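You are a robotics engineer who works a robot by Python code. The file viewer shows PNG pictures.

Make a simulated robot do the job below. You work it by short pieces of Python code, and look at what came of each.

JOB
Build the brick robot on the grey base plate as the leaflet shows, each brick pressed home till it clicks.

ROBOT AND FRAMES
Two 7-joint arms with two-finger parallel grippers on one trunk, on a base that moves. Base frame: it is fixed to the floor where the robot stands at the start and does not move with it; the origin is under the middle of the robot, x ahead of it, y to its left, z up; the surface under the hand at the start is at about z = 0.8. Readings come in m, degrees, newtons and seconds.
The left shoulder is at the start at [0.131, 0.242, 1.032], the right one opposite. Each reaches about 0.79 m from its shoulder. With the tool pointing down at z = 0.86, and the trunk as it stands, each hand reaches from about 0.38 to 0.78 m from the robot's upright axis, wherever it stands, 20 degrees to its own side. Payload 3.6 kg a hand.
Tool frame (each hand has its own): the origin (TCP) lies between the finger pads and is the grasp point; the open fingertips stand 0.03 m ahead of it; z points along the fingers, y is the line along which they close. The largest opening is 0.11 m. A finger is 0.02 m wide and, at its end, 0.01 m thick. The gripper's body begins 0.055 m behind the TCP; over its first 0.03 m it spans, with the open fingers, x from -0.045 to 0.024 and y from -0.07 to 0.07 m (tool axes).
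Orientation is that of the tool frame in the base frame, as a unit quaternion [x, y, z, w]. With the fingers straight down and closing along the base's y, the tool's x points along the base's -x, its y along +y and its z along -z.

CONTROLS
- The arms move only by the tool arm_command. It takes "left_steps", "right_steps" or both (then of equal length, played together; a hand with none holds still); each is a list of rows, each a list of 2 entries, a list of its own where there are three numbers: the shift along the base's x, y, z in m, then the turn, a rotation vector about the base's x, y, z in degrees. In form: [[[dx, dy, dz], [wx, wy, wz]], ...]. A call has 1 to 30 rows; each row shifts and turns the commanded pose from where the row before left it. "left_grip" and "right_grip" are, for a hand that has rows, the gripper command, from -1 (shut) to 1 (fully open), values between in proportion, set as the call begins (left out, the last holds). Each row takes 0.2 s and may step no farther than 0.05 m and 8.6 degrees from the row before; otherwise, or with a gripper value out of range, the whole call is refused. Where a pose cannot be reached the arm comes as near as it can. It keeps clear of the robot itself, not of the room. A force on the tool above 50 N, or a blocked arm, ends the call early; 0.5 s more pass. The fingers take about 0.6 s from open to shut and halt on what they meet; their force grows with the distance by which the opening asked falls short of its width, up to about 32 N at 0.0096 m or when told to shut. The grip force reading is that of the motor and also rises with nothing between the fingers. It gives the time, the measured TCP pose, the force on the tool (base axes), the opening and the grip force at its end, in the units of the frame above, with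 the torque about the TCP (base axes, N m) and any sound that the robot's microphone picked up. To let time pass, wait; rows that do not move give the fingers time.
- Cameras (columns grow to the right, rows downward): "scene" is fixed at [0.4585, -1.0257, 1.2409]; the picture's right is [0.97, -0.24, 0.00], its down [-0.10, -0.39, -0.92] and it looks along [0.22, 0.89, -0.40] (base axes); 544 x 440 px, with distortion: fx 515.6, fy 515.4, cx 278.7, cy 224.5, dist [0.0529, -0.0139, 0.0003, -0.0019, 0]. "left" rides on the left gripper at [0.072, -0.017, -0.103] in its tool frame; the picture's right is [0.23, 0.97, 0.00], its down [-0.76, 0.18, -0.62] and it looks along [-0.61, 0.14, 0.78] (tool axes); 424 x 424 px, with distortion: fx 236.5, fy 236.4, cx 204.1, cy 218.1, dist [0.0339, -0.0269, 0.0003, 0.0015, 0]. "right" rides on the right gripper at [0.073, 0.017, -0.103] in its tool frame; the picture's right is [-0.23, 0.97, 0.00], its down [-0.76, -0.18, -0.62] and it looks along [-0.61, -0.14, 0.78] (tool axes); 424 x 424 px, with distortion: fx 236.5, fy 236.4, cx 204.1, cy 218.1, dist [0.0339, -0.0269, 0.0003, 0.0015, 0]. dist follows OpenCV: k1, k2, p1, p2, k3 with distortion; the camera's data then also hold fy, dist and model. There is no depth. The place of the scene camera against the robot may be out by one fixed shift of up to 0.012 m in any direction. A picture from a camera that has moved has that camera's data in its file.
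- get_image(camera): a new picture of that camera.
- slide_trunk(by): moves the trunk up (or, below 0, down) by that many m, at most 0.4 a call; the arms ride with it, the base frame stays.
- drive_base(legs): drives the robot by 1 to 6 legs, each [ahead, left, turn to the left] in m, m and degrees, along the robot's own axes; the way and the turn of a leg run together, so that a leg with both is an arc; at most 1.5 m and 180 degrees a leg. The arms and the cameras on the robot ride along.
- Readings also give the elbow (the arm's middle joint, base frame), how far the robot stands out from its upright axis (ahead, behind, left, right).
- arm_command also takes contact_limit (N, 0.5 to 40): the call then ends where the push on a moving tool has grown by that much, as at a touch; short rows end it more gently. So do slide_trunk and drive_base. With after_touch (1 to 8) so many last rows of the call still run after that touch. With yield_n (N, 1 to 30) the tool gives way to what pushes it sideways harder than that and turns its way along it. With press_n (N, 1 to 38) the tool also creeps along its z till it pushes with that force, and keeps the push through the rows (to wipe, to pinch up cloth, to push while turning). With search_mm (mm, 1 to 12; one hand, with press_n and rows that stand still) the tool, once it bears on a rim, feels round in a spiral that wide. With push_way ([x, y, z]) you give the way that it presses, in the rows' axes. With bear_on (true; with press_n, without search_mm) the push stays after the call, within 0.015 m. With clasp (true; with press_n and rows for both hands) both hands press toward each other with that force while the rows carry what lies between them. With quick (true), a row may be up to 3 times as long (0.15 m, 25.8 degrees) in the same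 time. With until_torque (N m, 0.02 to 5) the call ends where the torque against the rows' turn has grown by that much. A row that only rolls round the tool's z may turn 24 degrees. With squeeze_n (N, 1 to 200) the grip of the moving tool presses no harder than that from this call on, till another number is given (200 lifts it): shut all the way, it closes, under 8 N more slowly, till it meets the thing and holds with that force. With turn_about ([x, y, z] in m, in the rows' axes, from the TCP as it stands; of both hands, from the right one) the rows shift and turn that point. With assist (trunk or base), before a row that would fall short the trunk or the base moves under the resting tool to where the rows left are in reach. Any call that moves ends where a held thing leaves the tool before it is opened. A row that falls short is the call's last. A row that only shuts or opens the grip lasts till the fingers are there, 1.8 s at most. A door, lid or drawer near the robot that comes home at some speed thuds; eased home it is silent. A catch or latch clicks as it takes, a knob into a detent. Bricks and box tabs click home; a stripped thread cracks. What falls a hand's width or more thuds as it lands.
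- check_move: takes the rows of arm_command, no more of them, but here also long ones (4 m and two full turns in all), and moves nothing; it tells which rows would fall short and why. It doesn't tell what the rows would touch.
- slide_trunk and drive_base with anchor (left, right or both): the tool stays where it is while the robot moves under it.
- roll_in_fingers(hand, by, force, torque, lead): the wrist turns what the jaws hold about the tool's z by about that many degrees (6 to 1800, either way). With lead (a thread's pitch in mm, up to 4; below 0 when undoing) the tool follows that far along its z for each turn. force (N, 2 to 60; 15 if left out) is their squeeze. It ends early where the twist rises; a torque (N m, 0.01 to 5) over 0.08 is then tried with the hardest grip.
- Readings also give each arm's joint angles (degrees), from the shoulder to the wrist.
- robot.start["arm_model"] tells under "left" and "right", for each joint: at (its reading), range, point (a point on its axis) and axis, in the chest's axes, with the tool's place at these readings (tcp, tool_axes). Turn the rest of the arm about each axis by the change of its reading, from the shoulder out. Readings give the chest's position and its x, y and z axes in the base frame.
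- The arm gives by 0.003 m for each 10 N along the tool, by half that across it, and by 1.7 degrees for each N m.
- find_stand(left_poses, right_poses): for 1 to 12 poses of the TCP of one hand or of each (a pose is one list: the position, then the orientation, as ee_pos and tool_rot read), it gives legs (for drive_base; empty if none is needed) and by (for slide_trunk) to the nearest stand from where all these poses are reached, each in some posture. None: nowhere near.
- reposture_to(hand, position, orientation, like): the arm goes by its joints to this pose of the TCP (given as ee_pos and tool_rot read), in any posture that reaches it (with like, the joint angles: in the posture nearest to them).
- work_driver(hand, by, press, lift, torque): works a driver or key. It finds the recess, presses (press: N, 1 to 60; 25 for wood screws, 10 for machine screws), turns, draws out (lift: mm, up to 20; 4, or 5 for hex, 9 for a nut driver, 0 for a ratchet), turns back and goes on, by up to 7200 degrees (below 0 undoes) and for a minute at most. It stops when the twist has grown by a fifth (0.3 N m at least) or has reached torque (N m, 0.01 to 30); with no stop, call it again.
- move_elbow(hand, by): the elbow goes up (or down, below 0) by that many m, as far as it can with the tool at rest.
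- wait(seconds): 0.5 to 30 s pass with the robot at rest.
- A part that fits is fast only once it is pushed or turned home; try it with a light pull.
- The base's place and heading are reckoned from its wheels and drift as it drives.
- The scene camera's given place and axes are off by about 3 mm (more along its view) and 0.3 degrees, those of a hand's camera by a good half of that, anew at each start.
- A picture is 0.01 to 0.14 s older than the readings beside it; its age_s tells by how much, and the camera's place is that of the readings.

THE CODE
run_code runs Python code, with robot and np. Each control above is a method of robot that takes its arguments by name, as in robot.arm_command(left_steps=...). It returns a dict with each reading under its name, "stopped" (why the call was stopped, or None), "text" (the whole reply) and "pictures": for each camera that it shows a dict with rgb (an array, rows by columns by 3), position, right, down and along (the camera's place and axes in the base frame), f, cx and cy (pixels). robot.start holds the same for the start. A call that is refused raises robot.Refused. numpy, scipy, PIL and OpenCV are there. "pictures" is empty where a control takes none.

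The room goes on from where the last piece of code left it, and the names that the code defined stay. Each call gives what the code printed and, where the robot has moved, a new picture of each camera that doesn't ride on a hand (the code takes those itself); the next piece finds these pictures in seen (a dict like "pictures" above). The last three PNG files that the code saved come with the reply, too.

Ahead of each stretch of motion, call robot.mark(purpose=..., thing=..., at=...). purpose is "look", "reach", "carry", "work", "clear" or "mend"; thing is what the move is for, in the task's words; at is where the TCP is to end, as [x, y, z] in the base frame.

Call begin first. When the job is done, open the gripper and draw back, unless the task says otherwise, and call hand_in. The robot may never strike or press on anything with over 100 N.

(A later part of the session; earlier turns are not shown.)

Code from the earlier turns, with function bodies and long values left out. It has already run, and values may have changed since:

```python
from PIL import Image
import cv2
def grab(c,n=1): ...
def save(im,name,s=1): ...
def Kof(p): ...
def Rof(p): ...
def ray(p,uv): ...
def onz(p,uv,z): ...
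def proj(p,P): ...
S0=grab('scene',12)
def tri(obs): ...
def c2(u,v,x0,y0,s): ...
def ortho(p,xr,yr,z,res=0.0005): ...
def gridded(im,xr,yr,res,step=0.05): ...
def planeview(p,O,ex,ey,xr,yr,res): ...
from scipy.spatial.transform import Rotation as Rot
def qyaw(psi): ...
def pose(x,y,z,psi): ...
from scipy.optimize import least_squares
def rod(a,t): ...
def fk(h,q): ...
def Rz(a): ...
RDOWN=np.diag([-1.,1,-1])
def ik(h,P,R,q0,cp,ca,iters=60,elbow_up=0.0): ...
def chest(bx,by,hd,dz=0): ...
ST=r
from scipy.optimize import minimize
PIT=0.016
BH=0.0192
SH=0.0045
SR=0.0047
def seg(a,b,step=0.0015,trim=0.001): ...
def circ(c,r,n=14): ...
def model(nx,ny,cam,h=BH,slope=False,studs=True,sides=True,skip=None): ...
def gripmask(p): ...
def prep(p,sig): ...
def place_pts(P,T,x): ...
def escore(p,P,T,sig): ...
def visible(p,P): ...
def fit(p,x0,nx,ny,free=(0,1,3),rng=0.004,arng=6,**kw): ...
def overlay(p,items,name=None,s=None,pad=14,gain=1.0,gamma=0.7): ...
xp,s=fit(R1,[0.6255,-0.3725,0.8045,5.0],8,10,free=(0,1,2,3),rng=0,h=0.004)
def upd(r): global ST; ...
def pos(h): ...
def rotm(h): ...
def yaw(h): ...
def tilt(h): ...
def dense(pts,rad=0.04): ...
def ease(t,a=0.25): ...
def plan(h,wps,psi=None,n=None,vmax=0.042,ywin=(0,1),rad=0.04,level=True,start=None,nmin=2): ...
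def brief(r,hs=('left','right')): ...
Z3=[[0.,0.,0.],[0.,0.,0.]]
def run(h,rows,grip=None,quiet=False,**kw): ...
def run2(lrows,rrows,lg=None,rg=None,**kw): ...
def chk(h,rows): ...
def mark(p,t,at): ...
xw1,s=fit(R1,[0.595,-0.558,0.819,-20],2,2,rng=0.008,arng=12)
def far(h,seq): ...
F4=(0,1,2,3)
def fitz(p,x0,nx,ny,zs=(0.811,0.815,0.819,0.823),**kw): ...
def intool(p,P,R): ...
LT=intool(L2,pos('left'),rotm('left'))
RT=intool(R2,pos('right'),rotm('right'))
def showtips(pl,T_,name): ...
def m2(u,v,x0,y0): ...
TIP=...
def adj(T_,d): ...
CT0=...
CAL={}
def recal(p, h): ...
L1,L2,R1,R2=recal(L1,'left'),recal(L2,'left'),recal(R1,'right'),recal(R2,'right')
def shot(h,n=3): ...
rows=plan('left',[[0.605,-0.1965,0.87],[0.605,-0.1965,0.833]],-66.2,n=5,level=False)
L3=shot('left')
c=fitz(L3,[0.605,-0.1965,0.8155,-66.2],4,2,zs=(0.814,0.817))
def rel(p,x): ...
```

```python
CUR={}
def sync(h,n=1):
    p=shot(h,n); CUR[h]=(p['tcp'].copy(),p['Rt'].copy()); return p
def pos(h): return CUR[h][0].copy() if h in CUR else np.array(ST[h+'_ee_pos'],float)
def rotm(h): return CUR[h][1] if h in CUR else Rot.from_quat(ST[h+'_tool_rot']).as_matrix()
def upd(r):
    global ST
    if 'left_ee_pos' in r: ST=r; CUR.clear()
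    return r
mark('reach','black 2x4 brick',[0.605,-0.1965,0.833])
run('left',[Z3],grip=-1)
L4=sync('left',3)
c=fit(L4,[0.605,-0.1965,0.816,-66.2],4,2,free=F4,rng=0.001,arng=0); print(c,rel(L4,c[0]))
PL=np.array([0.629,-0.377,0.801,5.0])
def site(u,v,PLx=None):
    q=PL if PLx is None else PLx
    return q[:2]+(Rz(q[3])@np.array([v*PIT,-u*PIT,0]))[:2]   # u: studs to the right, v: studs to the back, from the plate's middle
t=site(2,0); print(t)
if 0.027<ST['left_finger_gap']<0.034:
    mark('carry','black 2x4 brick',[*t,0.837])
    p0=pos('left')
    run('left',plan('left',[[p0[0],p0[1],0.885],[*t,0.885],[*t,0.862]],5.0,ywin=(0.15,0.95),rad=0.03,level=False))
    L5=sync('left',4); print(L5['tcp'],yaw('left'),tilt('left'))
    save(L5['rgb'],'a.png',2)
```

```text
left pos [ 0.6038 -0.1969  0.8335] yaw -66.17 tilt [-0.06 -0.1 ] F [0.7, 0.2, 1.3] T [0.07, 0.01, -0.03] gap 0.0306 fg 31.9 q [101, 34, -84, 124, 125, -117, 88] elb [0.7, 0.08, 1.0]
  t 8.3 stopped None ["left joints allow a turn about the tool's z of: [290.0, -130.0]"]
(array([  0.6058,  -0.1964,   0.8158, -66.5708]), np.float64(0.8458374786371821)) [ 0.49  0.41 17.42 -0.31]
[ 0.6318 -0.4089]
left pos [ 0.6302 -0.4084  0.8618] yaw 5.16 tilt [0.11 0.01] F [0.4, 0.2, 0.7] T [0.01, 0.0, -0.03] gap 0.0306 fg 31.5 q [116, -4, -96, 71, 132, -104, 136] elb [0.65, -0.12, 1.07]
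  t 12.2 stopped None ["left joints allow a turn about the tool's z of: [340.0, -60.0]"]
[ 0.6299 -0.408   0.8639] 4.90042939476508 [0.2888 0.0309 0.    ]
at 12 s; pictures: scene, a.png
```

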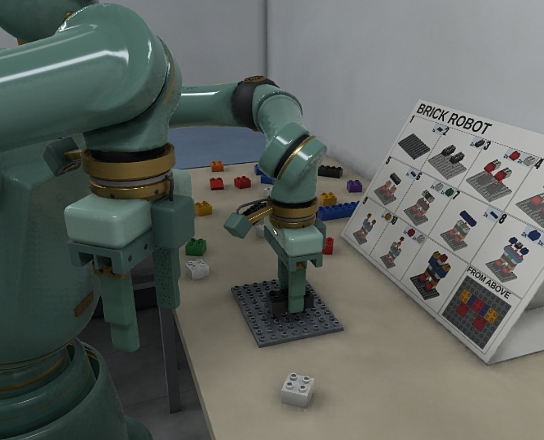

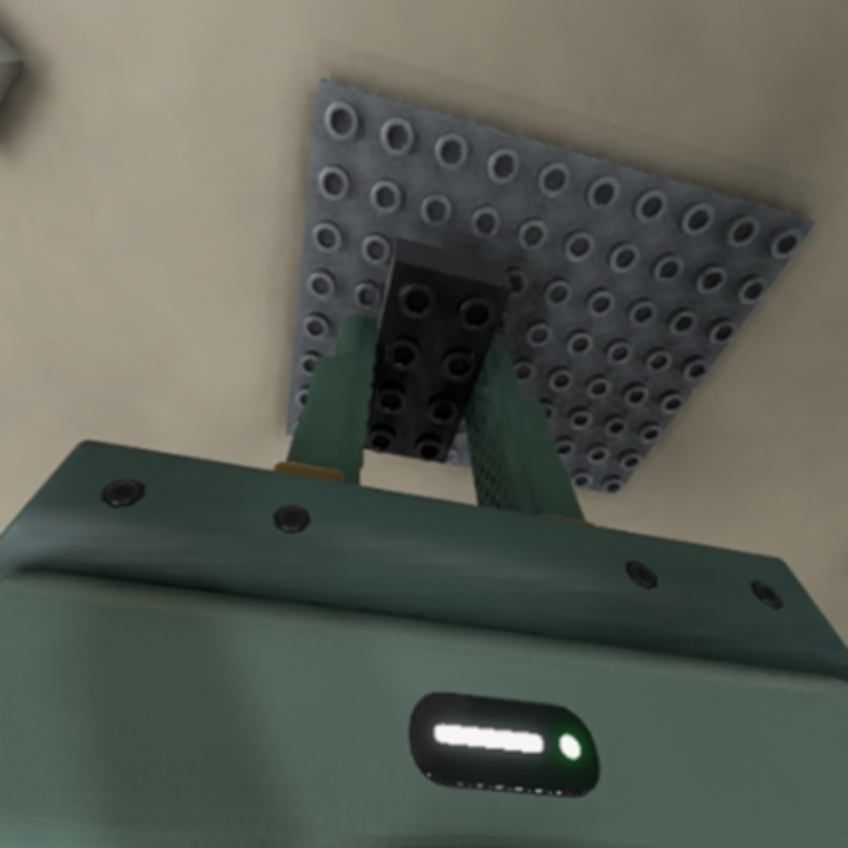

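```python
def boxmask(p,x,nx,ny,h=BH,grow=2):
    a=nx*PIT/2;b=ny*PIT/2
    V=np.array([[sx*a,sy*b,z] for sx in(-1,1) for sy in(-1,1) for z in(0,-h)]+[[sx*(a-0.004),sy*(b-0.004),SH] for sx in(-1,1) for sy in(-1,1)])
    uv=proj(p,V@Rz(x[3]).T+x[:3]); m=np.zeros(p['rgb'].shape[:2],np.uint8)
    cv2.fillConvexPoly(m,cv2.convexHull(np.round(uv).astype(np.int32)),1)
    return cv2.dilate(m,np.ones((2*grow+1,)*2,np.uint8))>0
def masked(p,boxes):
    prep(p,0.7);prep(p,1.0);prep(p,0.8); q=dict(p); m=p['mask'].copy()
    for b in boxes: m|=boxmask(p,*b)
    q['mask']=m; return q
def pyaw(p):
    M=p['Rt']@RDOWN.T; return np.degrees(np.arctan2(M[1,0]-M[0,1],M[0,0]+M[1,1]))
def fromtool(p,t):
    return np.r_[p['tcp']+p['Rt']@(np.array(t[:3])/1000),pyaw(p)+t[3]]
def fit6(p,x,nx,ny,**kw):
    # also lets the picture's camera lean: returns pose and the lean (deg) of the thing against the vertical
    x=np.array(x,float); P,T,k=model(nx,ny,Rz(x[3]).T@(p['position']-x[:3]),**kw); ok=visible(p,place_pts(P,T,x)[0]); P,T=P[ok],T[ok]
    def f(d):
        R=Rot.from_rotvec(np.radians([d[4],d[5],0])*0.5).as_matrix()@Rz(x[3]+d[3]*0.5)
        return -escore(p,P@R.T+x[:3]+d[:3]*0.001,T@R.T,0.7).mean()
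    d=np.zeros(6)
    for i in range(2):
        o=minimize(f,d,method='Nelder-Mead',options=dict(initial_simplex=d+np.r_[np.zeros((1,6)),0.4*np.eye(6)],xatol=0.01,fatol=1e-6)); d=o.x
    return x+np.r_[d[:3]*0.001,d[3]*0.5],d[4:]*0.5,-o.fun
hb,s=fit(L5,fromtool(L5,[0.5,0.3,17.3,-0.2]),4,2,free=F4,rng=0); print('held',hb,s,rel(L5,hb))
q=masked(L5,[(hb,4,2)])
pl=fitz(q,PL,8,10,zs=(0.799,0.802),h=0.005); print('plate',pl)
print(fit6(q,pl[0],8,10,h=0.005))
overlay(L5,[(pl[0],8,10,dict(h=0.005)),(hb,4,2,{})],'a.png',s=3)
print('site',site(2,0,pl[0]),'held',hb[:2])
```

```text
held [ 0.6297 -0.4074  0.8459  4.6256] 0.8259087726581021 [ 0.13  0.53 18.   -0.27]
plate (array([ 0.6291, -0.3722,  0.8055,  4.7663]), np.float64(0.8214516278486728))
(array([ 0.6291, -0.3721,  0.8054,  4.8126]), array([0.1681, 0.1024]), np.float64(0.8238057311143457))
site [ 0.6318 -0.4041] held [ 0.6297 -0.4074]
at 12 s; pictures: a.png
```

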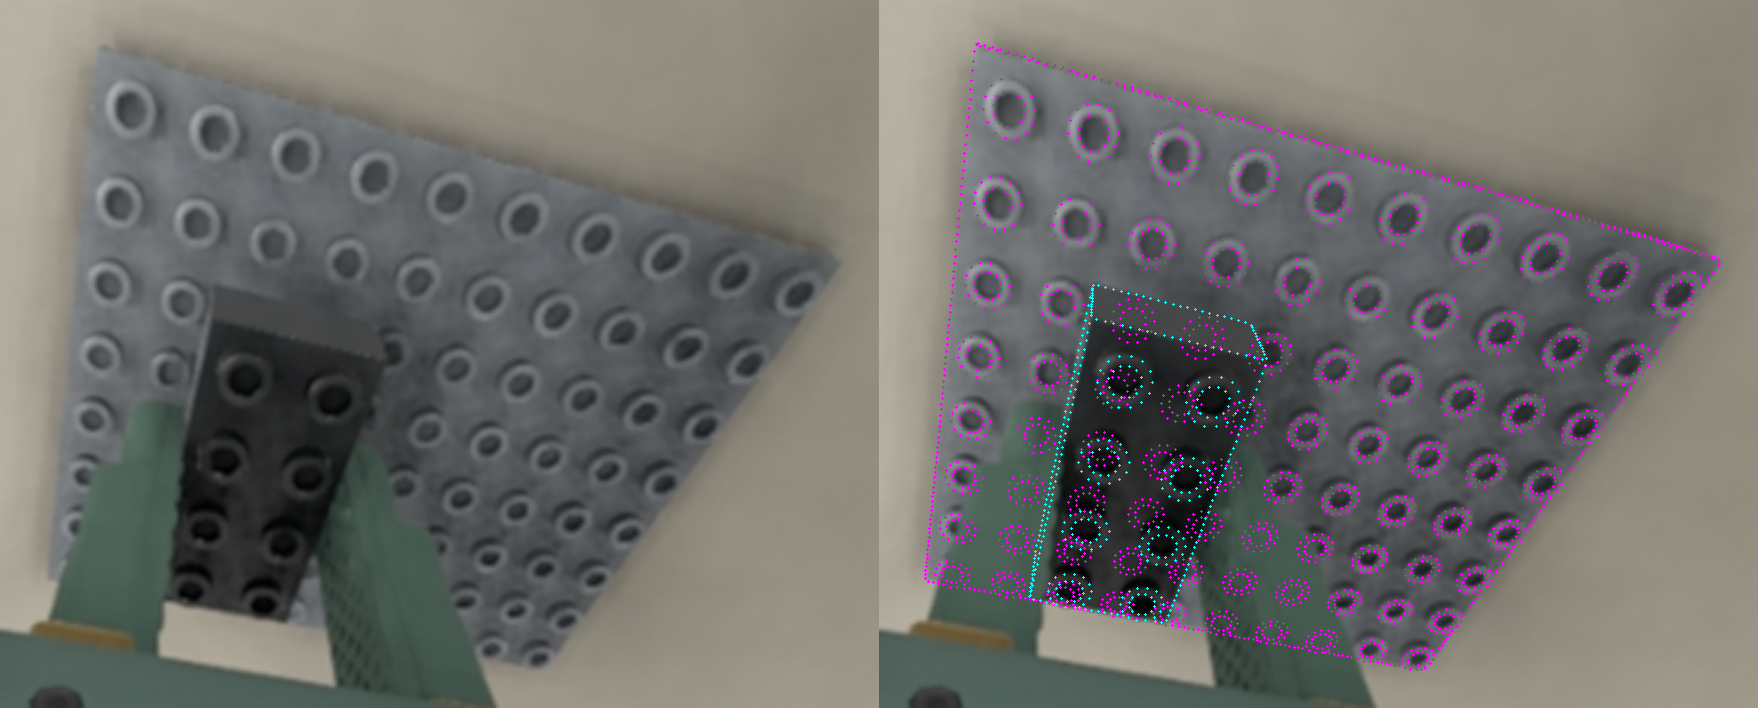

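```python
PL=pl[0].copy(); HELD=np.array([0.35,0.47,17.4,-0.27])
hb=fromtool(L5,HELD); d=site(2,0)-hb[:2]; p0=pos('left')
gap=hb[2]-BH-PL[2]; print(d,gap)
rows=plan('left',[p0+[d[0],d[1],-0.008],p0+[d[0],d[1],-(gap-0.007)]],yaw('left')+PL[3]-hb[3],n=3,level=False)
run('left',rows)
L6=sync('left',3); hb=fromtool(L6,HELD)
q=masked(L6,[(hb,4,2)]); pl=fit(q,PL,8,10,free=F4,rng=0.002,arng=0,h=0.005); print(pl,'err',(site(2,0,pl[0])-hb[:2])*1000,'gap',hb[2]-BH-pl[0][2],'dyaw',pl[0][3]-hb[3],L6['tcp'])
overlay(L6,[(pl[0],8,10,dict(h=0.005)),(hb,4,2,{})],'a.png',s=3)
```

```text
[0.0023 0.0034] 0.021812948755484785
left pos [ 0.6333 -0.4055  0.8477] yaw 5.16 tilt [0.11 0.01] F [-0.3, -0.1, -0.1] T [0.04, 0.01, 0.0] gap 0.0306 fg 31.6 q [114, -3, -97, 72, 130, -103, 136] elb [0.65, -0.12, 1.06]
  t 13.2 stopped None ["left joints allow a turn about the tool's z of: [340.0, -60.0]"]
(array([ 0.6294, -0.3719,  0.8047,  5.0149]), np.float64(0.8415123081559657)) err [0.5006 0.5916] gap 0.007433959816442015 dyaw 0.16087819062893693 [ 0.632  -0.4048  0.8487]
at 13 s; pictures: scene, a.png
```

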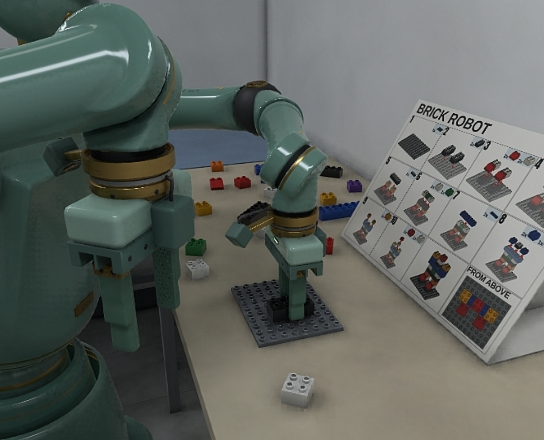

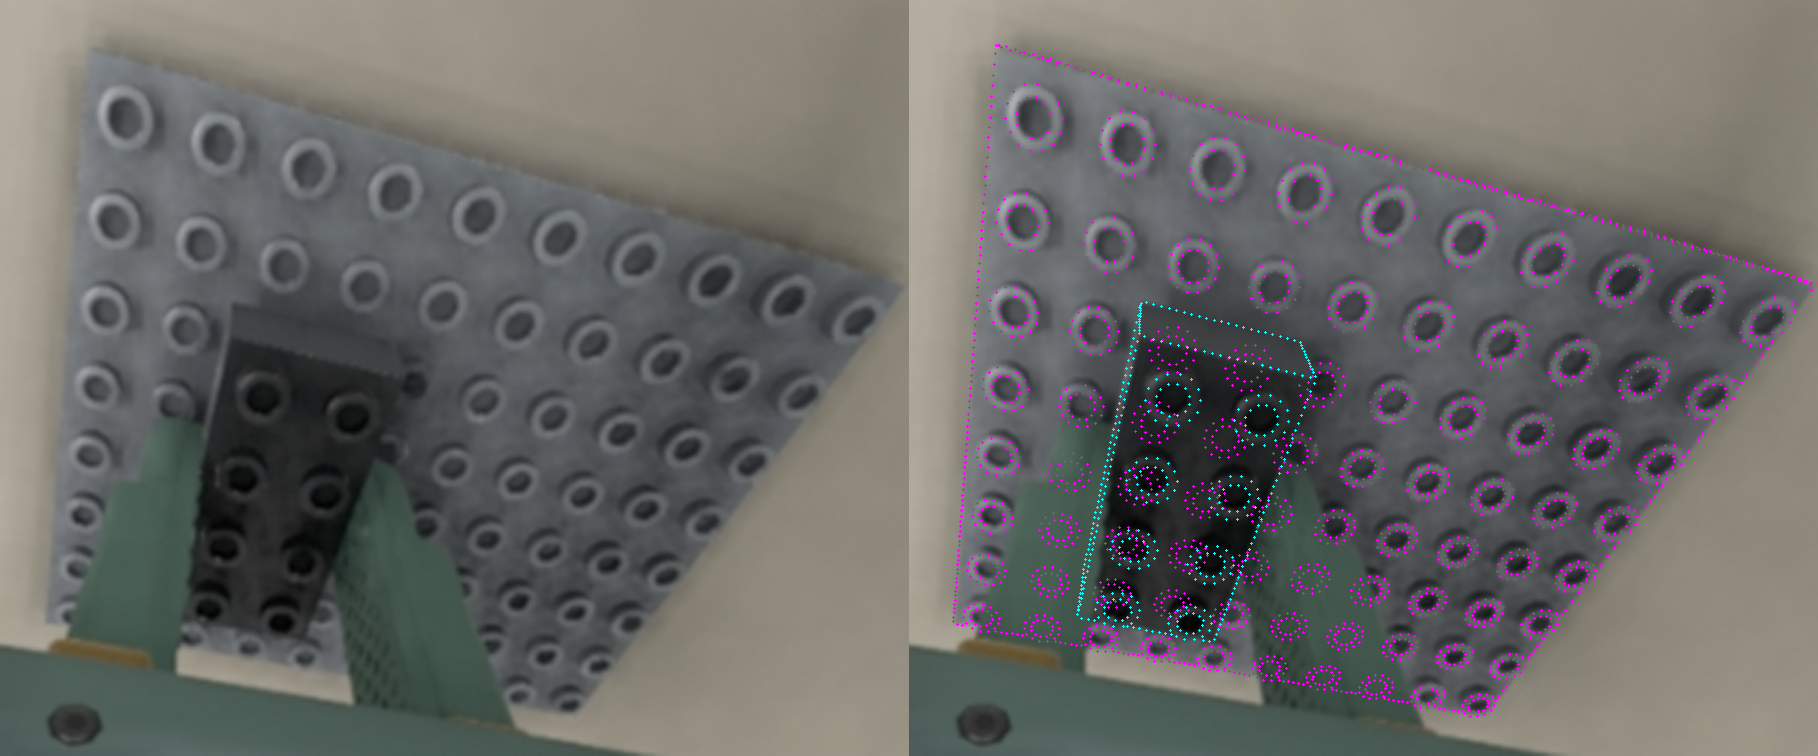

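```python
t=site(2,0)
mark('work','black 2x4 brick',[*t,0.841])
run('left',[[[0.0005,0.0005,-0.003],[0,0,0.1]]],quiet=True)
r=run('left',[Z3]*3,press_n=28,search_mm=2)
print(r['text'])
L7=sync('left',3); hb,s=fit(L7,fromtool(L7,HELD),4,2,free=F4,rng=0); print(rel(L7,hb))
q=masked(L7,[(hb,4,2)]); pl=fit(q,PL,8,10,free=F4,rng=0.002,arng=0,h=0.005); print(pl,'err',(site(2,0,pl[0])-hb[:2])*1000,'gap',hb[2]-BH-pl[0][2],'dyaw',pl[0][3]-hb[3],L7['tcp'])
overlay(L7,[(pl[0],8,10,dict(h=0.005)),(hb,4,2,{})],'a.png',s=3)
```

```text
left pos [ 0.6342 -0.4032  0.841 ] yaw 5.16 tilt [0.11 0.12] F [-1.1, -0.1, 8.0] T [-0.25, 0.1, -0.19] gap 0.0306 fg 32.5 q [113, -3, -98, 72, 129, -102, 135] elb [0.65, -0.12, 1.06]
  t 30.7 stopped None ["left joints allow a turn about the tool's z of: [330.0, -60.0]", 'the left tool went since the first touch: [0.002, 0.001, -0.0034]']
time_s: 30.7
left_ee_pos: [0.6342, -0.4032, 0.841]
left_tool_rot: [-0.045, 0.999, 0.001, -0.001]
left_contact_force: [-1.1, -0.1, 8.0]
left_mean force: [0.05, 0.06, 9.1]
left_wrist_torque: [-0.25, 0.1, -0.19]
left_finger_gap: 0.0306
left_finger_force: 32.5
left_joint angles: [113.3, -2.6, -97.5, 71.5, 129.1, -101.7, 135.0]
left_elbow: [0.6463, -0.1169, 1.0563]
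right_ee_pos: [0.4392, -0.6205, 0.9996]
right_tool_rot: [0.285, 0.959, 0.002, 0.001]
right_contact_force: [0.0, -1.1, -0.2]
right_mean force: [-0.01, -0.07, 0.04]
right_wrist_torque: [0.02, 0.0, -0.01]
right_finger_gap: 0.0577
right_finger_force: 0.1
right_joint angles: [154.3, 67.5, -114.9, 112.2, -111.6, 125.1, -172.7]
right_elbow: [0.1623, -0.6818, 1.1264]
left joints allow a turn about the tool's z of: [330.0, -60.0]
the left tool went since the first touch: [0.002, 0.001, -0.0034]
trunk travel left (down, up): [-0.151, 0.612]
robot x, y, heading: [0.162, -0.1106, -25.0]
stands out: [0.604, 0.32, 0.298, 0.592]
chest position: [0.2674, -0.157, 1.038]
chest axes: [[0.8617, -0.4001, -0.312], [0.4211, 0.907, 0.0001], [0.2829, -0.1315, 0.9501]]
[ 0.37  0.33 17.69 -0.1 ]
(array([ 0.6284, -0.3709,  0.8053,  5.0003]), np.float64(0.8489894890073126)) err [-0.8105 -0.114 ] gap -0.0005759761120530671 dyaw 0.08553952655020858 [ 0.6325 -0.403   0.8416]
at 31 s; pictures: scene, a.png
```

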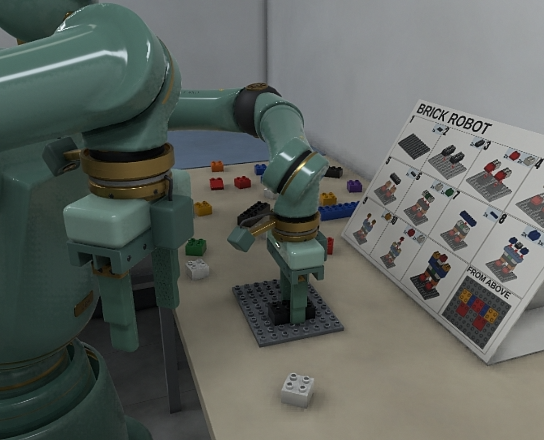

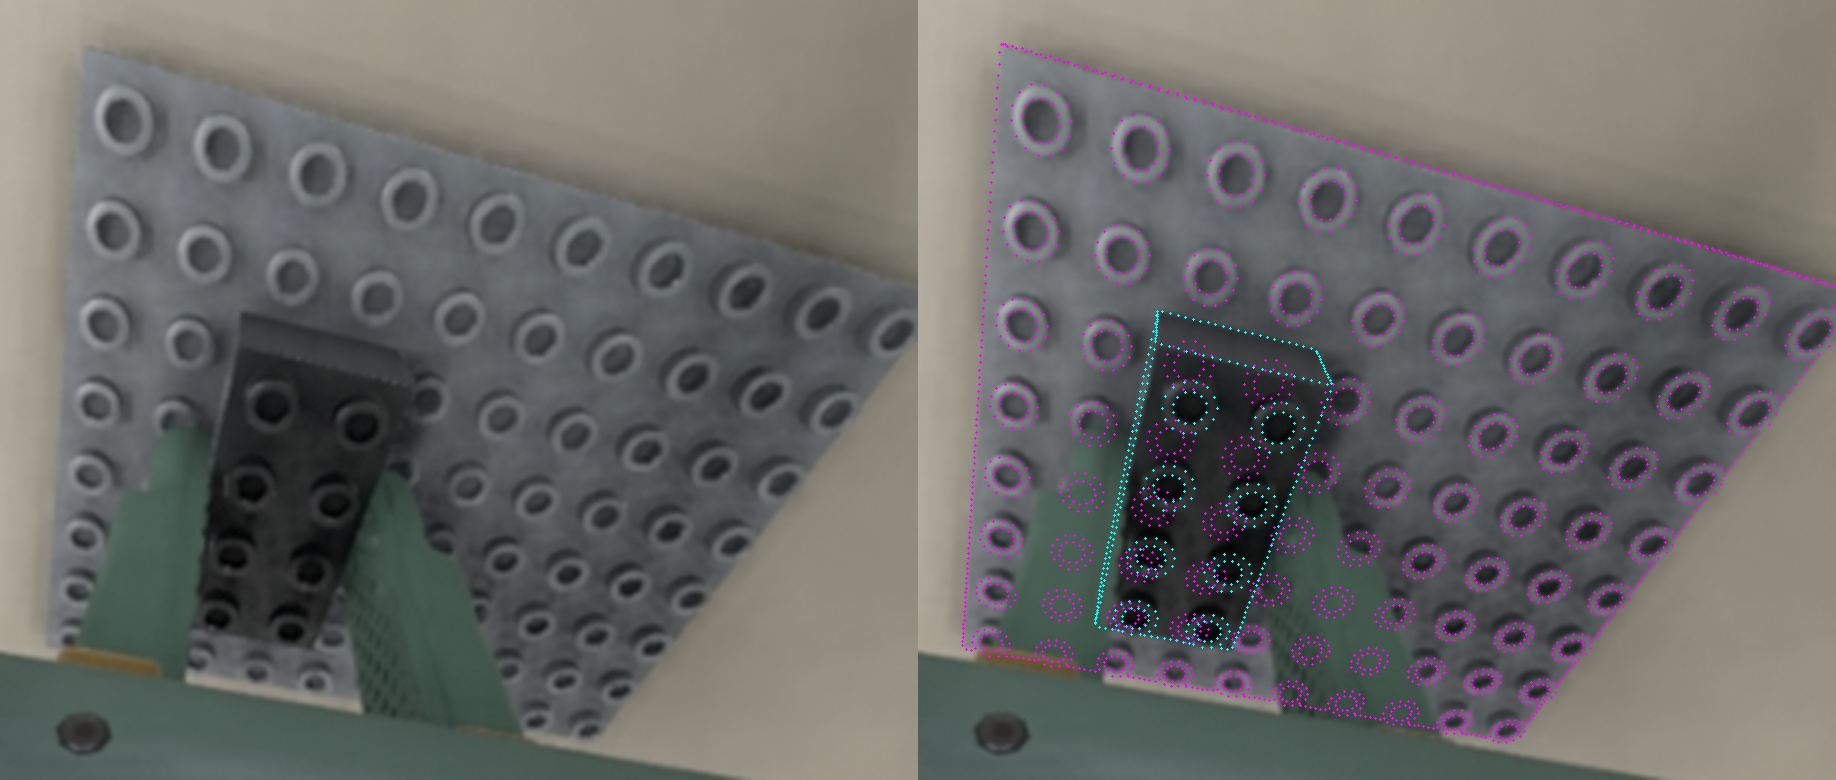

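```python
r=run('left',[Z3]*6,press_n=28)
print(r['text'])
L7=sync('left',3); hb,s=fit(L7,fromtool(L7,HELD),4,2,free=F4,rng=0); print(rel(L7,hb))
q=masked(L7,[(hb,4,2)]); pl=fit(q,PL,8,10,free=F4,rng=0.002,arng=0,h=0.005); print(pl,'err',(site(2,0,pl[0])-hb[:2])*1000,'gap',hb[2]-BH-pl[0][2],'dyaw',pl[0][3]-hb[3],L7['tcp'])
overlay(L7,[(pl[0],8,10,dict(h=0.005)),(hb,4,2,{})],'a.png',s=3)
S=grab('scene',4); save(S['rgb'][240:360,220:360]*1.4,'b.png',7)
```

```text
left pos [ 0.6342 -0.4032  0.841 ] yaw 5.16 tilt [-0.01  0.11] F [0.6, 2.0, 26.3] T [-0.1, 0.09, 0.23] gap 0.0306 fg 32.1 q [113, -3, -98, 71, 129, -102, 135] elb [0.65, -0.12, 1.06]
  t 32.3 stopped None ["left joints allow a turn about the tool's z of: [330.0, -60.0]"]
time_s: 32.3
left_ee_pos: [0.6342, -0.4032, 0.841]
left_tool_rot: [-0.045, 0.999, 0.0, -0.001]
left_contact_force: [0.6, 2.0, 26.3]
left_mean force: [0.18, 0.94, 25.37]
left_wrist_torque: [-0.1, 0.09, 0.23]
left_finger_gap: 0.0306
left_finger_force: 32.1
left_joint angles: [113.2, -2.7, -97.5, 71.1, 129.0, -101.7, 134.8]
left_elbow: [0.6463, -0.1169, 1.0563]
right_ee_pos: [0.4385, -0.6204, 1.0006]
right_tool_rot: [0.285, 0.959, 0.002, 0.002]
right_contact_force: [0.4, 0.2, 0.3]
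right_mean force: [-0.15, 0.17, 0.01]
right_wrist_torque: [-0.06, 0.02, -0.01]
right_finger_gap: 0.0577
right_finger_force: 0.0
right_joint angles: [154.2, 67.5, -115.0, 112.2, -111.5, 125.1, -172.7]
right_elbow: [0.1585, -0.6828, 1.1268]
left joints allow a turn about the tool's z of: [330.0, -60.0]
trunk travel left (down, up): [-0.151, 0.612]
robot x, y, heading: [0.162, -0.1106, -25.0]
stands out: [0.604, 0.32, 0.298, 0.592]
chest position: [0.2658, -0.1562, 1.0371]
chest axes: [[0.8621, -0.4004, -0.3106], [0.4211, 0.907, -0.0002], [0.2818, -0.1306, 0.9506]]
[ 0.35  0.39 17.73 -0.11]
(array([ 0.6285, -0.371 ,  0.8053,  4.9667]), np.float64(0.8572871331233423)) err [-0.8204 -0.1923] gap -0.0006491705967329731 dyaw 0.0856835130342386 [ 0.6325 -0.4031  0.8416]
at 32 s; pictures: scene, a.png, b.png
```

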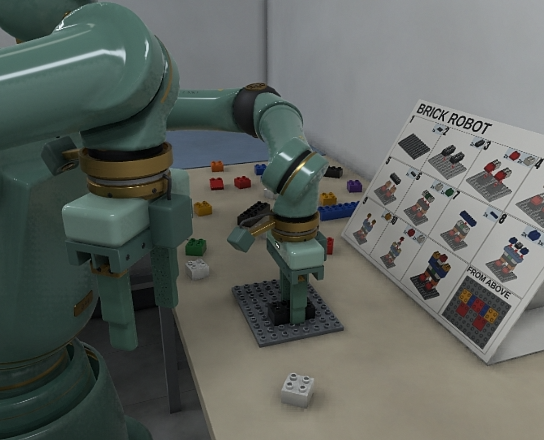

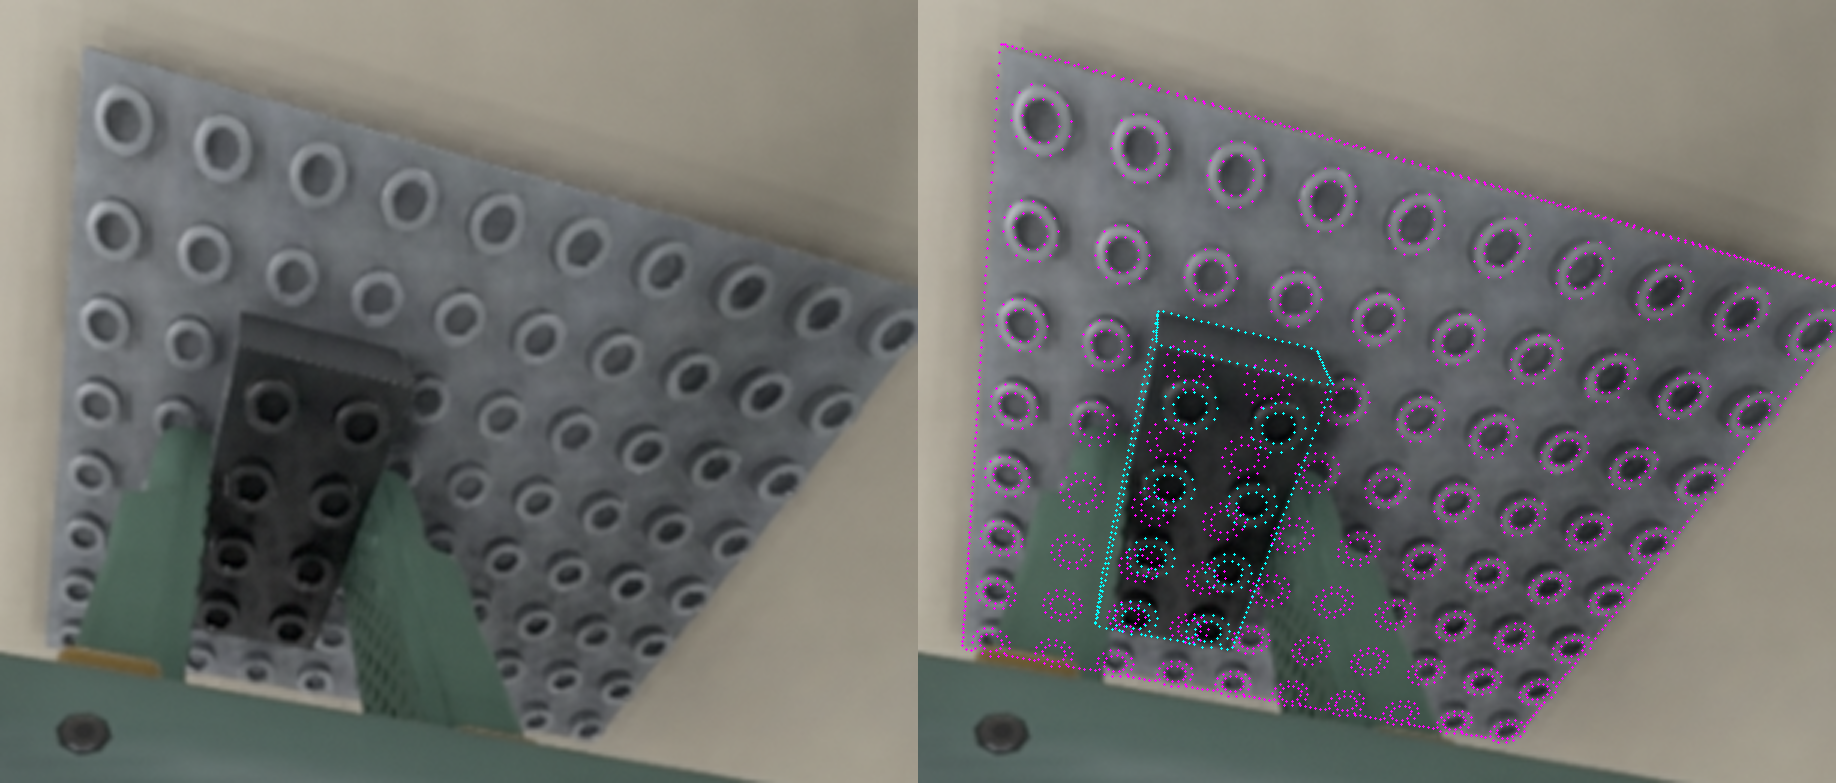

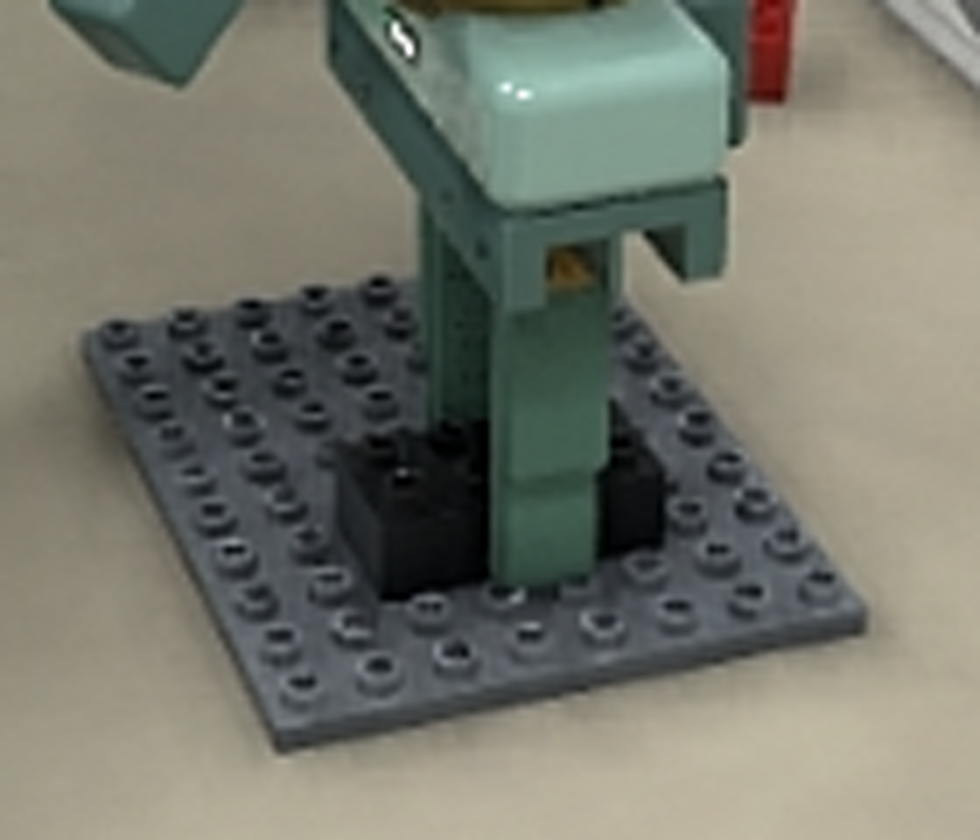

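```python
S=grab('scene',10)
ps0=fitz(S0,[0.6295,-0.3655,0.802,5.5],8,10,zs=(0.80,0.804),h=0.0048); print('plate in scene at start',ps0)
Sm=masked(S,[(np.r_[site(2,0,ps0[0]),ps0[0][2]+BH,ps0[0][3]],4,2)])
ps=fit(Sm,ps0[0],8,10,rng=0.002,arng=0,h=0.0048); print('now',ps)
ps=ps[0]; c=np.r_[site(2,0,ps),ps[2]+BH,ps[3]]
x0,y0,s=262,292,14
im=255*(np.clip(S['rgb'][y0:y0+45,x0:x0+62]*1.6,0,255)/255)**0.6
im=np.clip(cv2.resize(im.astype(np.float32),None,fx=s,fy=s,interpolation=cv2.INTER_CUBIC),0,255).astype(np.uint8); raw=im.copy()
def dots(P,col):
    for u,v in proj(S,P): cv2.circle(im,(int((u-x0+.5)*s),int((v-y0+.5)*s)),1,col,-1)
P,T,k=model(4,2,Rz(c[3]).T@(S['position']-c[:3])); dots(place_pts(P,T,c)[0],(255,0,255))
for zz,col in((0.0045,(255,0,0)),(0.0075,(0,255,255))):
    P,T=seg([-0.0096,-0.0225,zz-BH],[0.0096,-0.0225,zz-BH],0.001,0); dots(place_pts(P,T,c)[0],col)
for sx in(-1,1):
    P,T=circ((sx*0.008,-0.024,SH-BH),SR,30); dots(place_pts(P,T,c)[0],(255,255,0))
Image.fromarray(np.vstack([raw,im])).save('a.png')
```

```text
plate in scene at start (array([ 0.6277, -0.3711,  0.8061,  4.6898]), np.float64(0.6443091184221688))
now (array([ 0.6283, -0.371 ,  0.8061,  4.8247]), np.float64(0.6469373877003247))
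at 32 s; pictures: a.png
```

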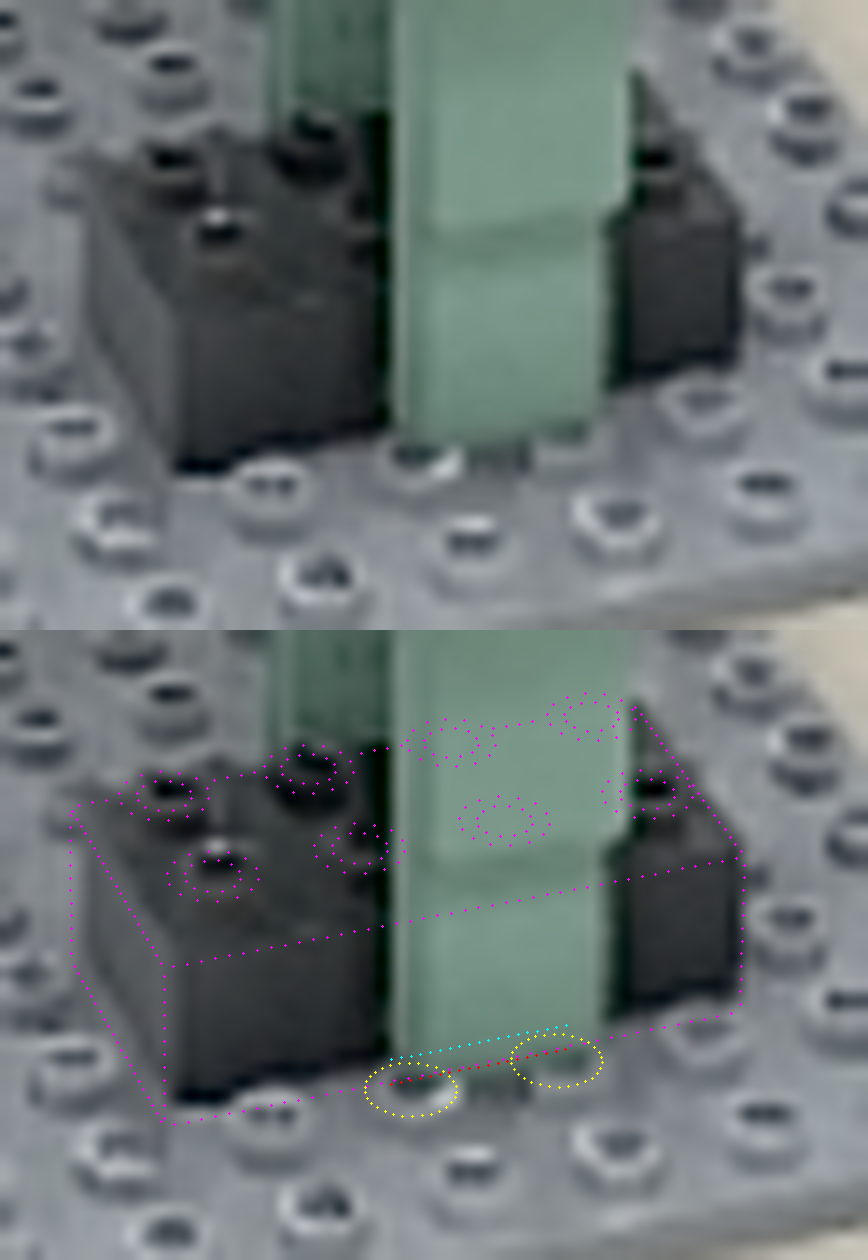

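```python
r=run('left',[Z3]*5,press_n=38)
print(r['left_mean force'])
L8=sync('left',3); hb,s=fit(L8,fromtool(L8,HELD),4,2,free=F4,rng=0); print(rel(L8,hb))
q=masked(L8,[(hb,4,2)]); pl=fit(q,PL,8,10,free=F4,rng=0.002,arng=0,h=0.005); print(pl,'err',(site(2,0,pl[0])-hb[:2])*1000,'gap',hb[2]-BH-pl[0][2],'dyaw',pl[0][3]-hb[3],L8['tcp'])
save(np.hstack([L7['rgb'][100:250,130:290],L8['rgb'][100:250,130:290]])*1.6,'a.png',5)
```

```text
left pos [ 0.6341 -0.4031  0.841 ] yaw 5.16 tilt [0. 0.] F [1.5, 2.3, 36.5] T [0.03, 0.13, 0.23] gap 0.0306 fg 31.6 q [113, -3, -98, 71, 129, -102, 135] elb [0.64, -0.12, 1.05]
  t 33.5 stopped None ["left joints allow a turn about the tool's z of: [330.0, -60.0]"]
[0.49, 1.43, 35.92]
[ 0.36  0.33 17.67 -0.11]
(array([ 0.6285, -0.3709,  0.8054,  4.9754]), np.float64(0.8490255563613441)) err [-0.8082 -0.1332] gap -0.000608687912098449 dyaw 0.0978664289852551 [ 0.6325 -0.403   0.8416]
at 34 s; pictures: scene, a.png
```

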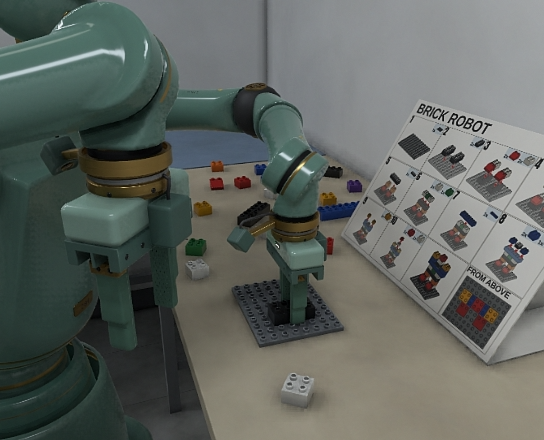

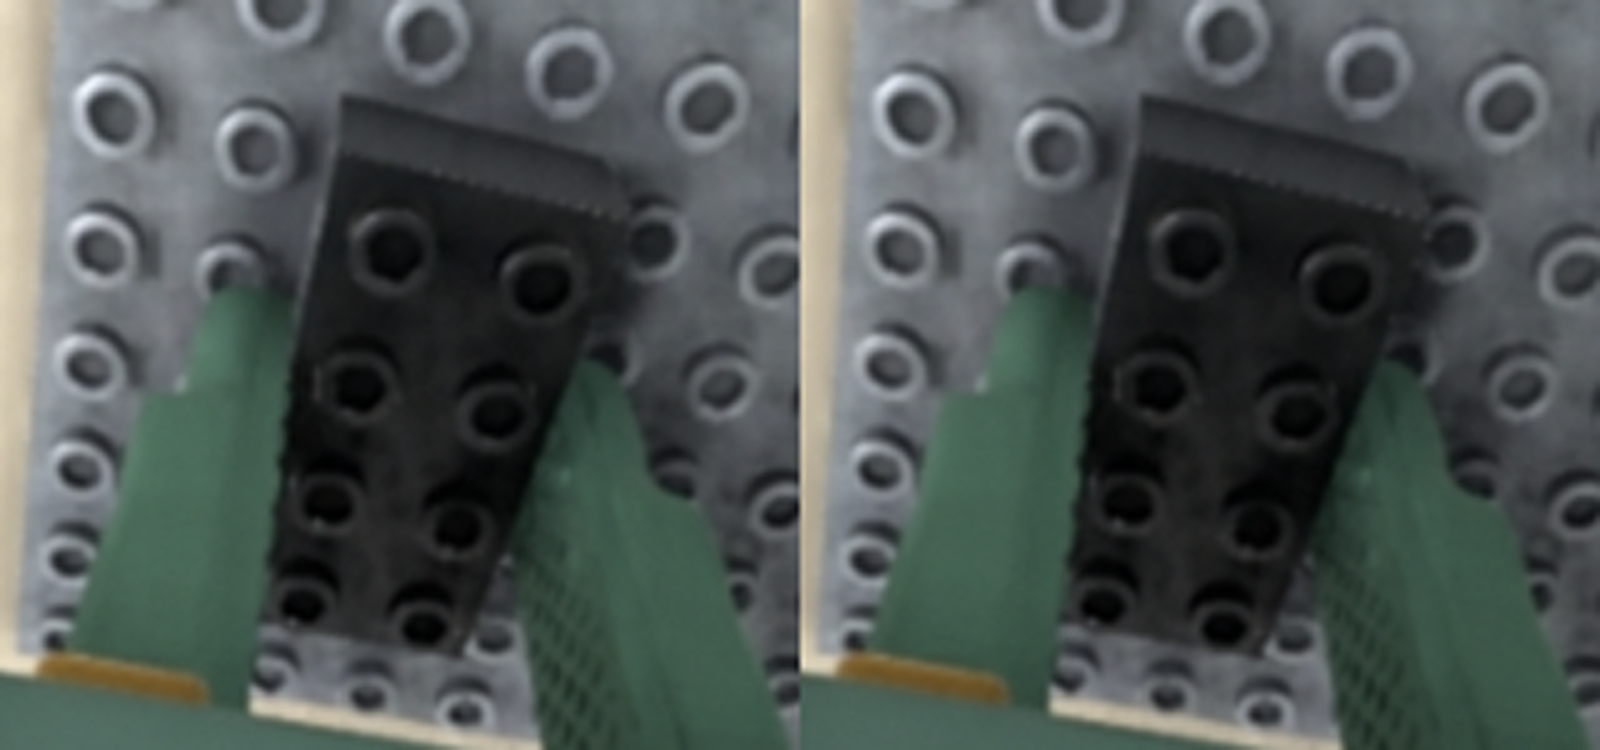

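```python
mark('mend','black 2x4 brick',pos('left')+[0,0,0.004])
r=run('left',[Z3],grip=-0.3)
r=run('left',[[[0,0,0.002],[0,0,0]]]*2)
L9=sync('left',3); hb,s=fit(L9,hb,4,2,free=F4,rng=0.002,arng=0); print(rel(L9,hb),s)
q=masked(L9,[(hb,4,2)]); pl=fit(q,PL,8,10,free=F4,rng=0.002,arng=0,h=0.005); print(pl,'err',(site(2,0,pl[0])-hb[:2])*1000,'gap',hb[2]-BH-pl[0][2],'dyaw',pl[0][3]-hb[3],L9['tcp'])
overlay(L9,[(pl[0],8,10,dict(h=0.005)),(hb,4,2,{})],'a.png',s=3)
Sb=grab('scene',8); save(255*(np.vstack([S['rgb'][292:337,262:324],Sb['rgb'][292:337,262:324]])*1.6/255)**0.7,'b.png',12)
```

```text
left pos [ 0.6357 -0.4043  0.8406] yaw 5.16 tilt [-0.01  0.11] F [0.7, -0.7, 1.4] T [0.0, 0.01, 0.0] gap 0.0387 fg 0.1 q [113, -3, -98, 71, 129, -102, 135] elb [0.65, -0.12, 1.06]
  t 35.2 stopped None ["left joints allow a turn about the tool's z of: [330.0, -60.0]"]
left pos [ 0.6348 -0.4046  0.8395] yaw 4.70 tilt [-0.01  0.23] F [2.3, -0.1, 29.7] T [-0.04, -0.06, 0.09] gap 0.0386 fg 0.1 q [113, -3, -97, 71, 129, -102, 134] elb [0.65, -0.12, 1.06]
  t 35.9 stopped None ["left joints allow a turn about the tool's z of: [330.0, -60.0]"]
[-0.17 -0.35 18.38  0.78] 0.8113392306590284
(array([ 0.633 , -0.373 ,  0.8052,  4.9273]), np.float64(0.8553002654990909)) err [-0.9902 -0.6227] gap -0.0011528808957484982 dyaw -0.30089656747717 [ 0.6365 -0.404   0.8416]
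at 36 s; pictures: scene, a.png, b.png
```

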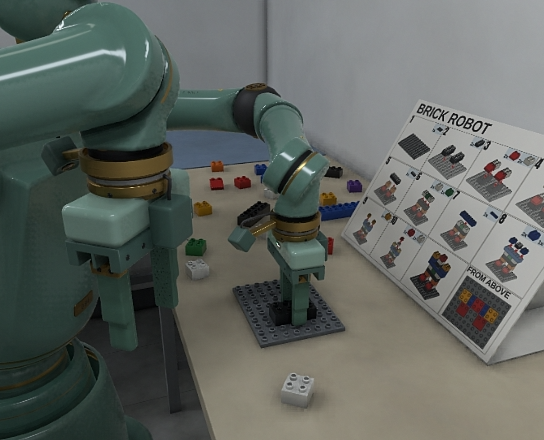

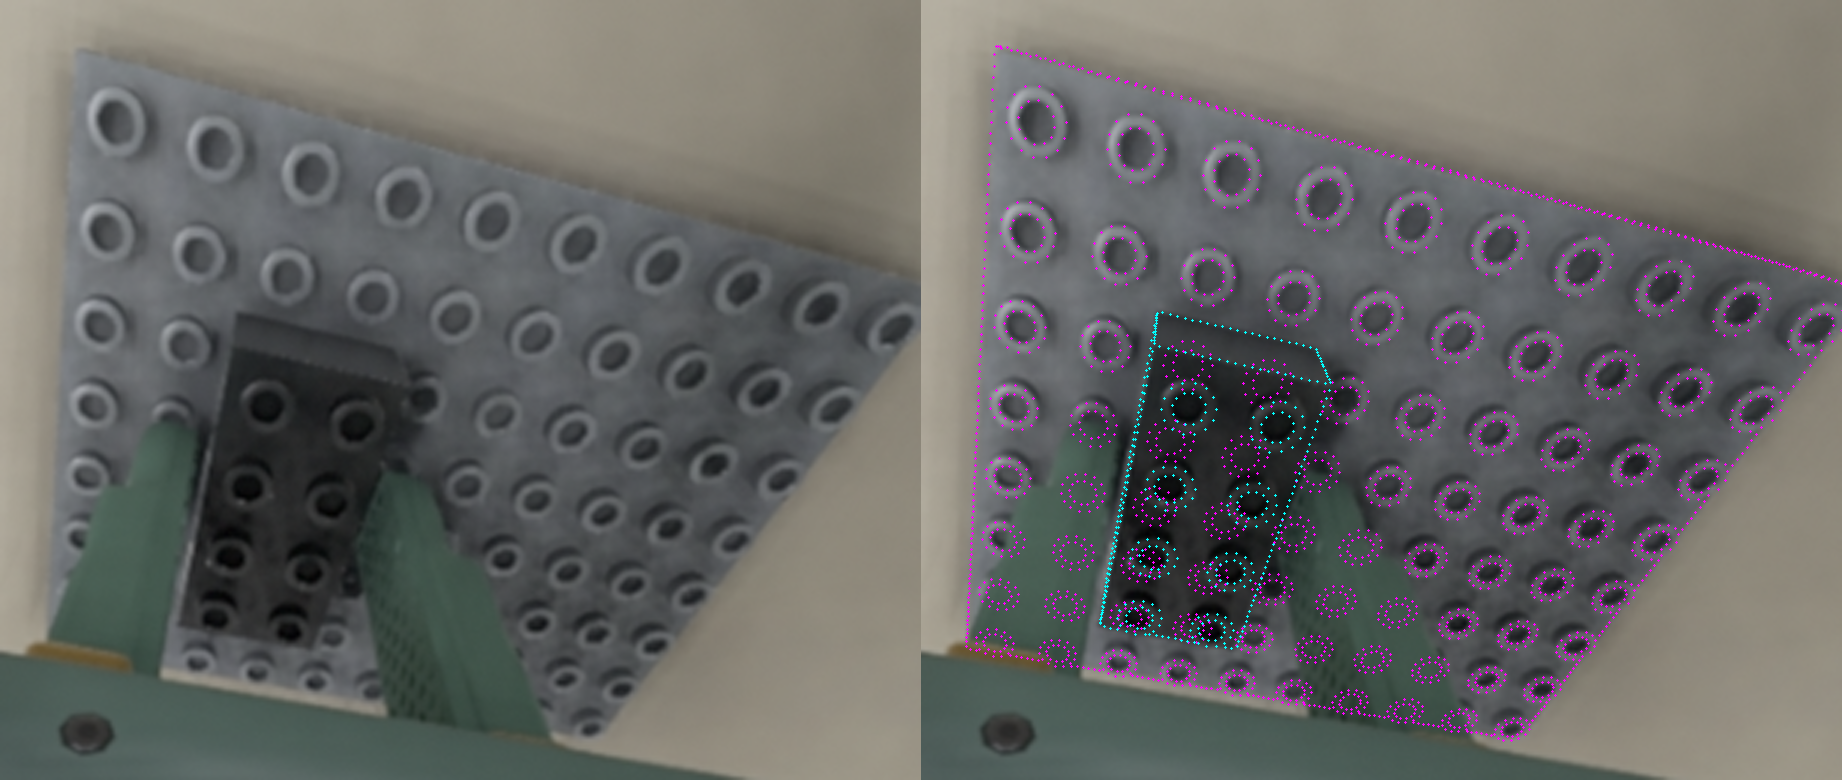

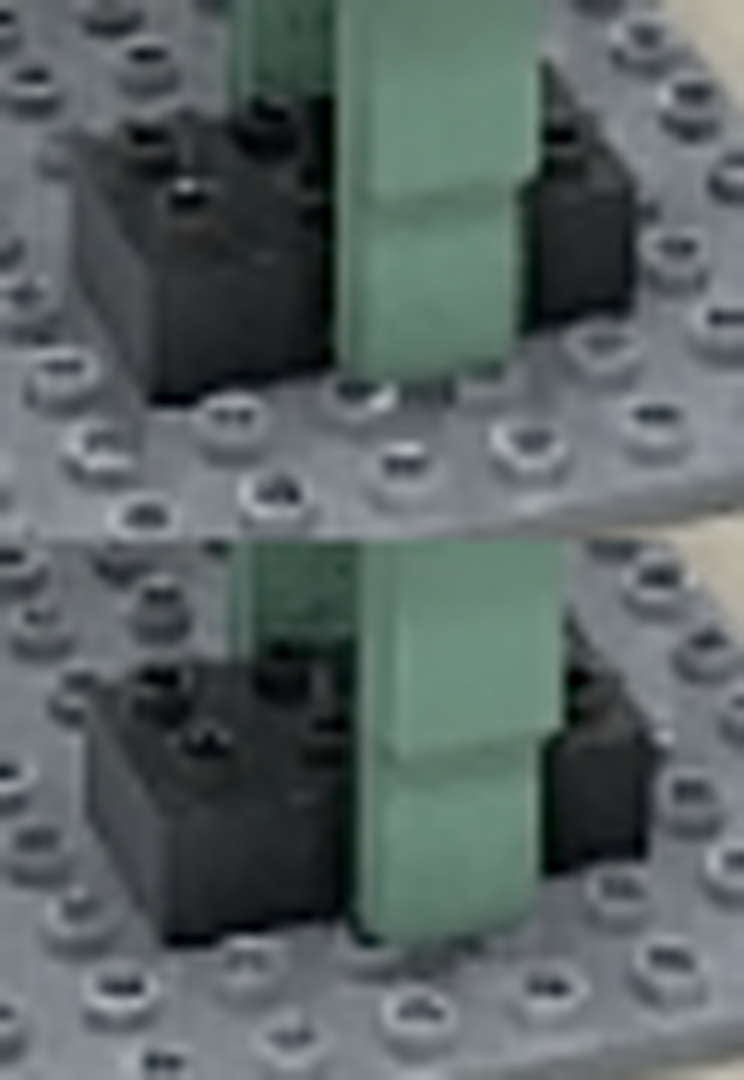

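```python
r=run('left',[[[0,0,0.0065],[0,0,0]]]*2+[Z3])
L9=sync('left',3); hb,s=fit(L9,hb,4,2,free=F4,rng=0.002,arng=0); print(rel(L9,hb),s)
q=masked(L9,[(hb,4,2)]); pl=fit(q,pl[0],8,10,free=F4,rng=0.002,arng=0,h=0.005); print(pl,'err',(site(2,0,pl[0])-hb[:2])*1000,'gap',hb[2]-BH-pl[0][2],'dyaw',pl[0][3]-hb[3],L9['tcp'],pyaw(L9))
overlay(L9,[(pl[0],8,10,dict(h=0.005)),(hb,4,2,{})],'a.png',s=3)
```

```text
left pos [ 0.6348 -0.4042  0.8397] yaw 4.47 tilt [0.33 0.24] F [0.4, -0.3, 1.3] T [-0.04, -0.03, 0.04] gap 0.0385 fg 0.9 q [113, -3, -98, 71, 130, -102, 134] elb [0.65, -0.12, 1.06]
  t 37.0 stopped None ["left joints allow a turn about the tool's z of: [330.0, -60.0]"]
[-0.07 -0.49 18.63  0.99] 0.8290060674016885
(array([ 0.6312, -0.3719,  0.8043,  4.9012]), np.float64(0.8750495780891416)) err [-1.1039 -0.5703] gap -0.0011633914732294137 dyaw -0.2861360846017096 [ 0.6351 -0.4029  0.8409] 4.198427545231131
at 37 s; pictures: scene, a.png
```

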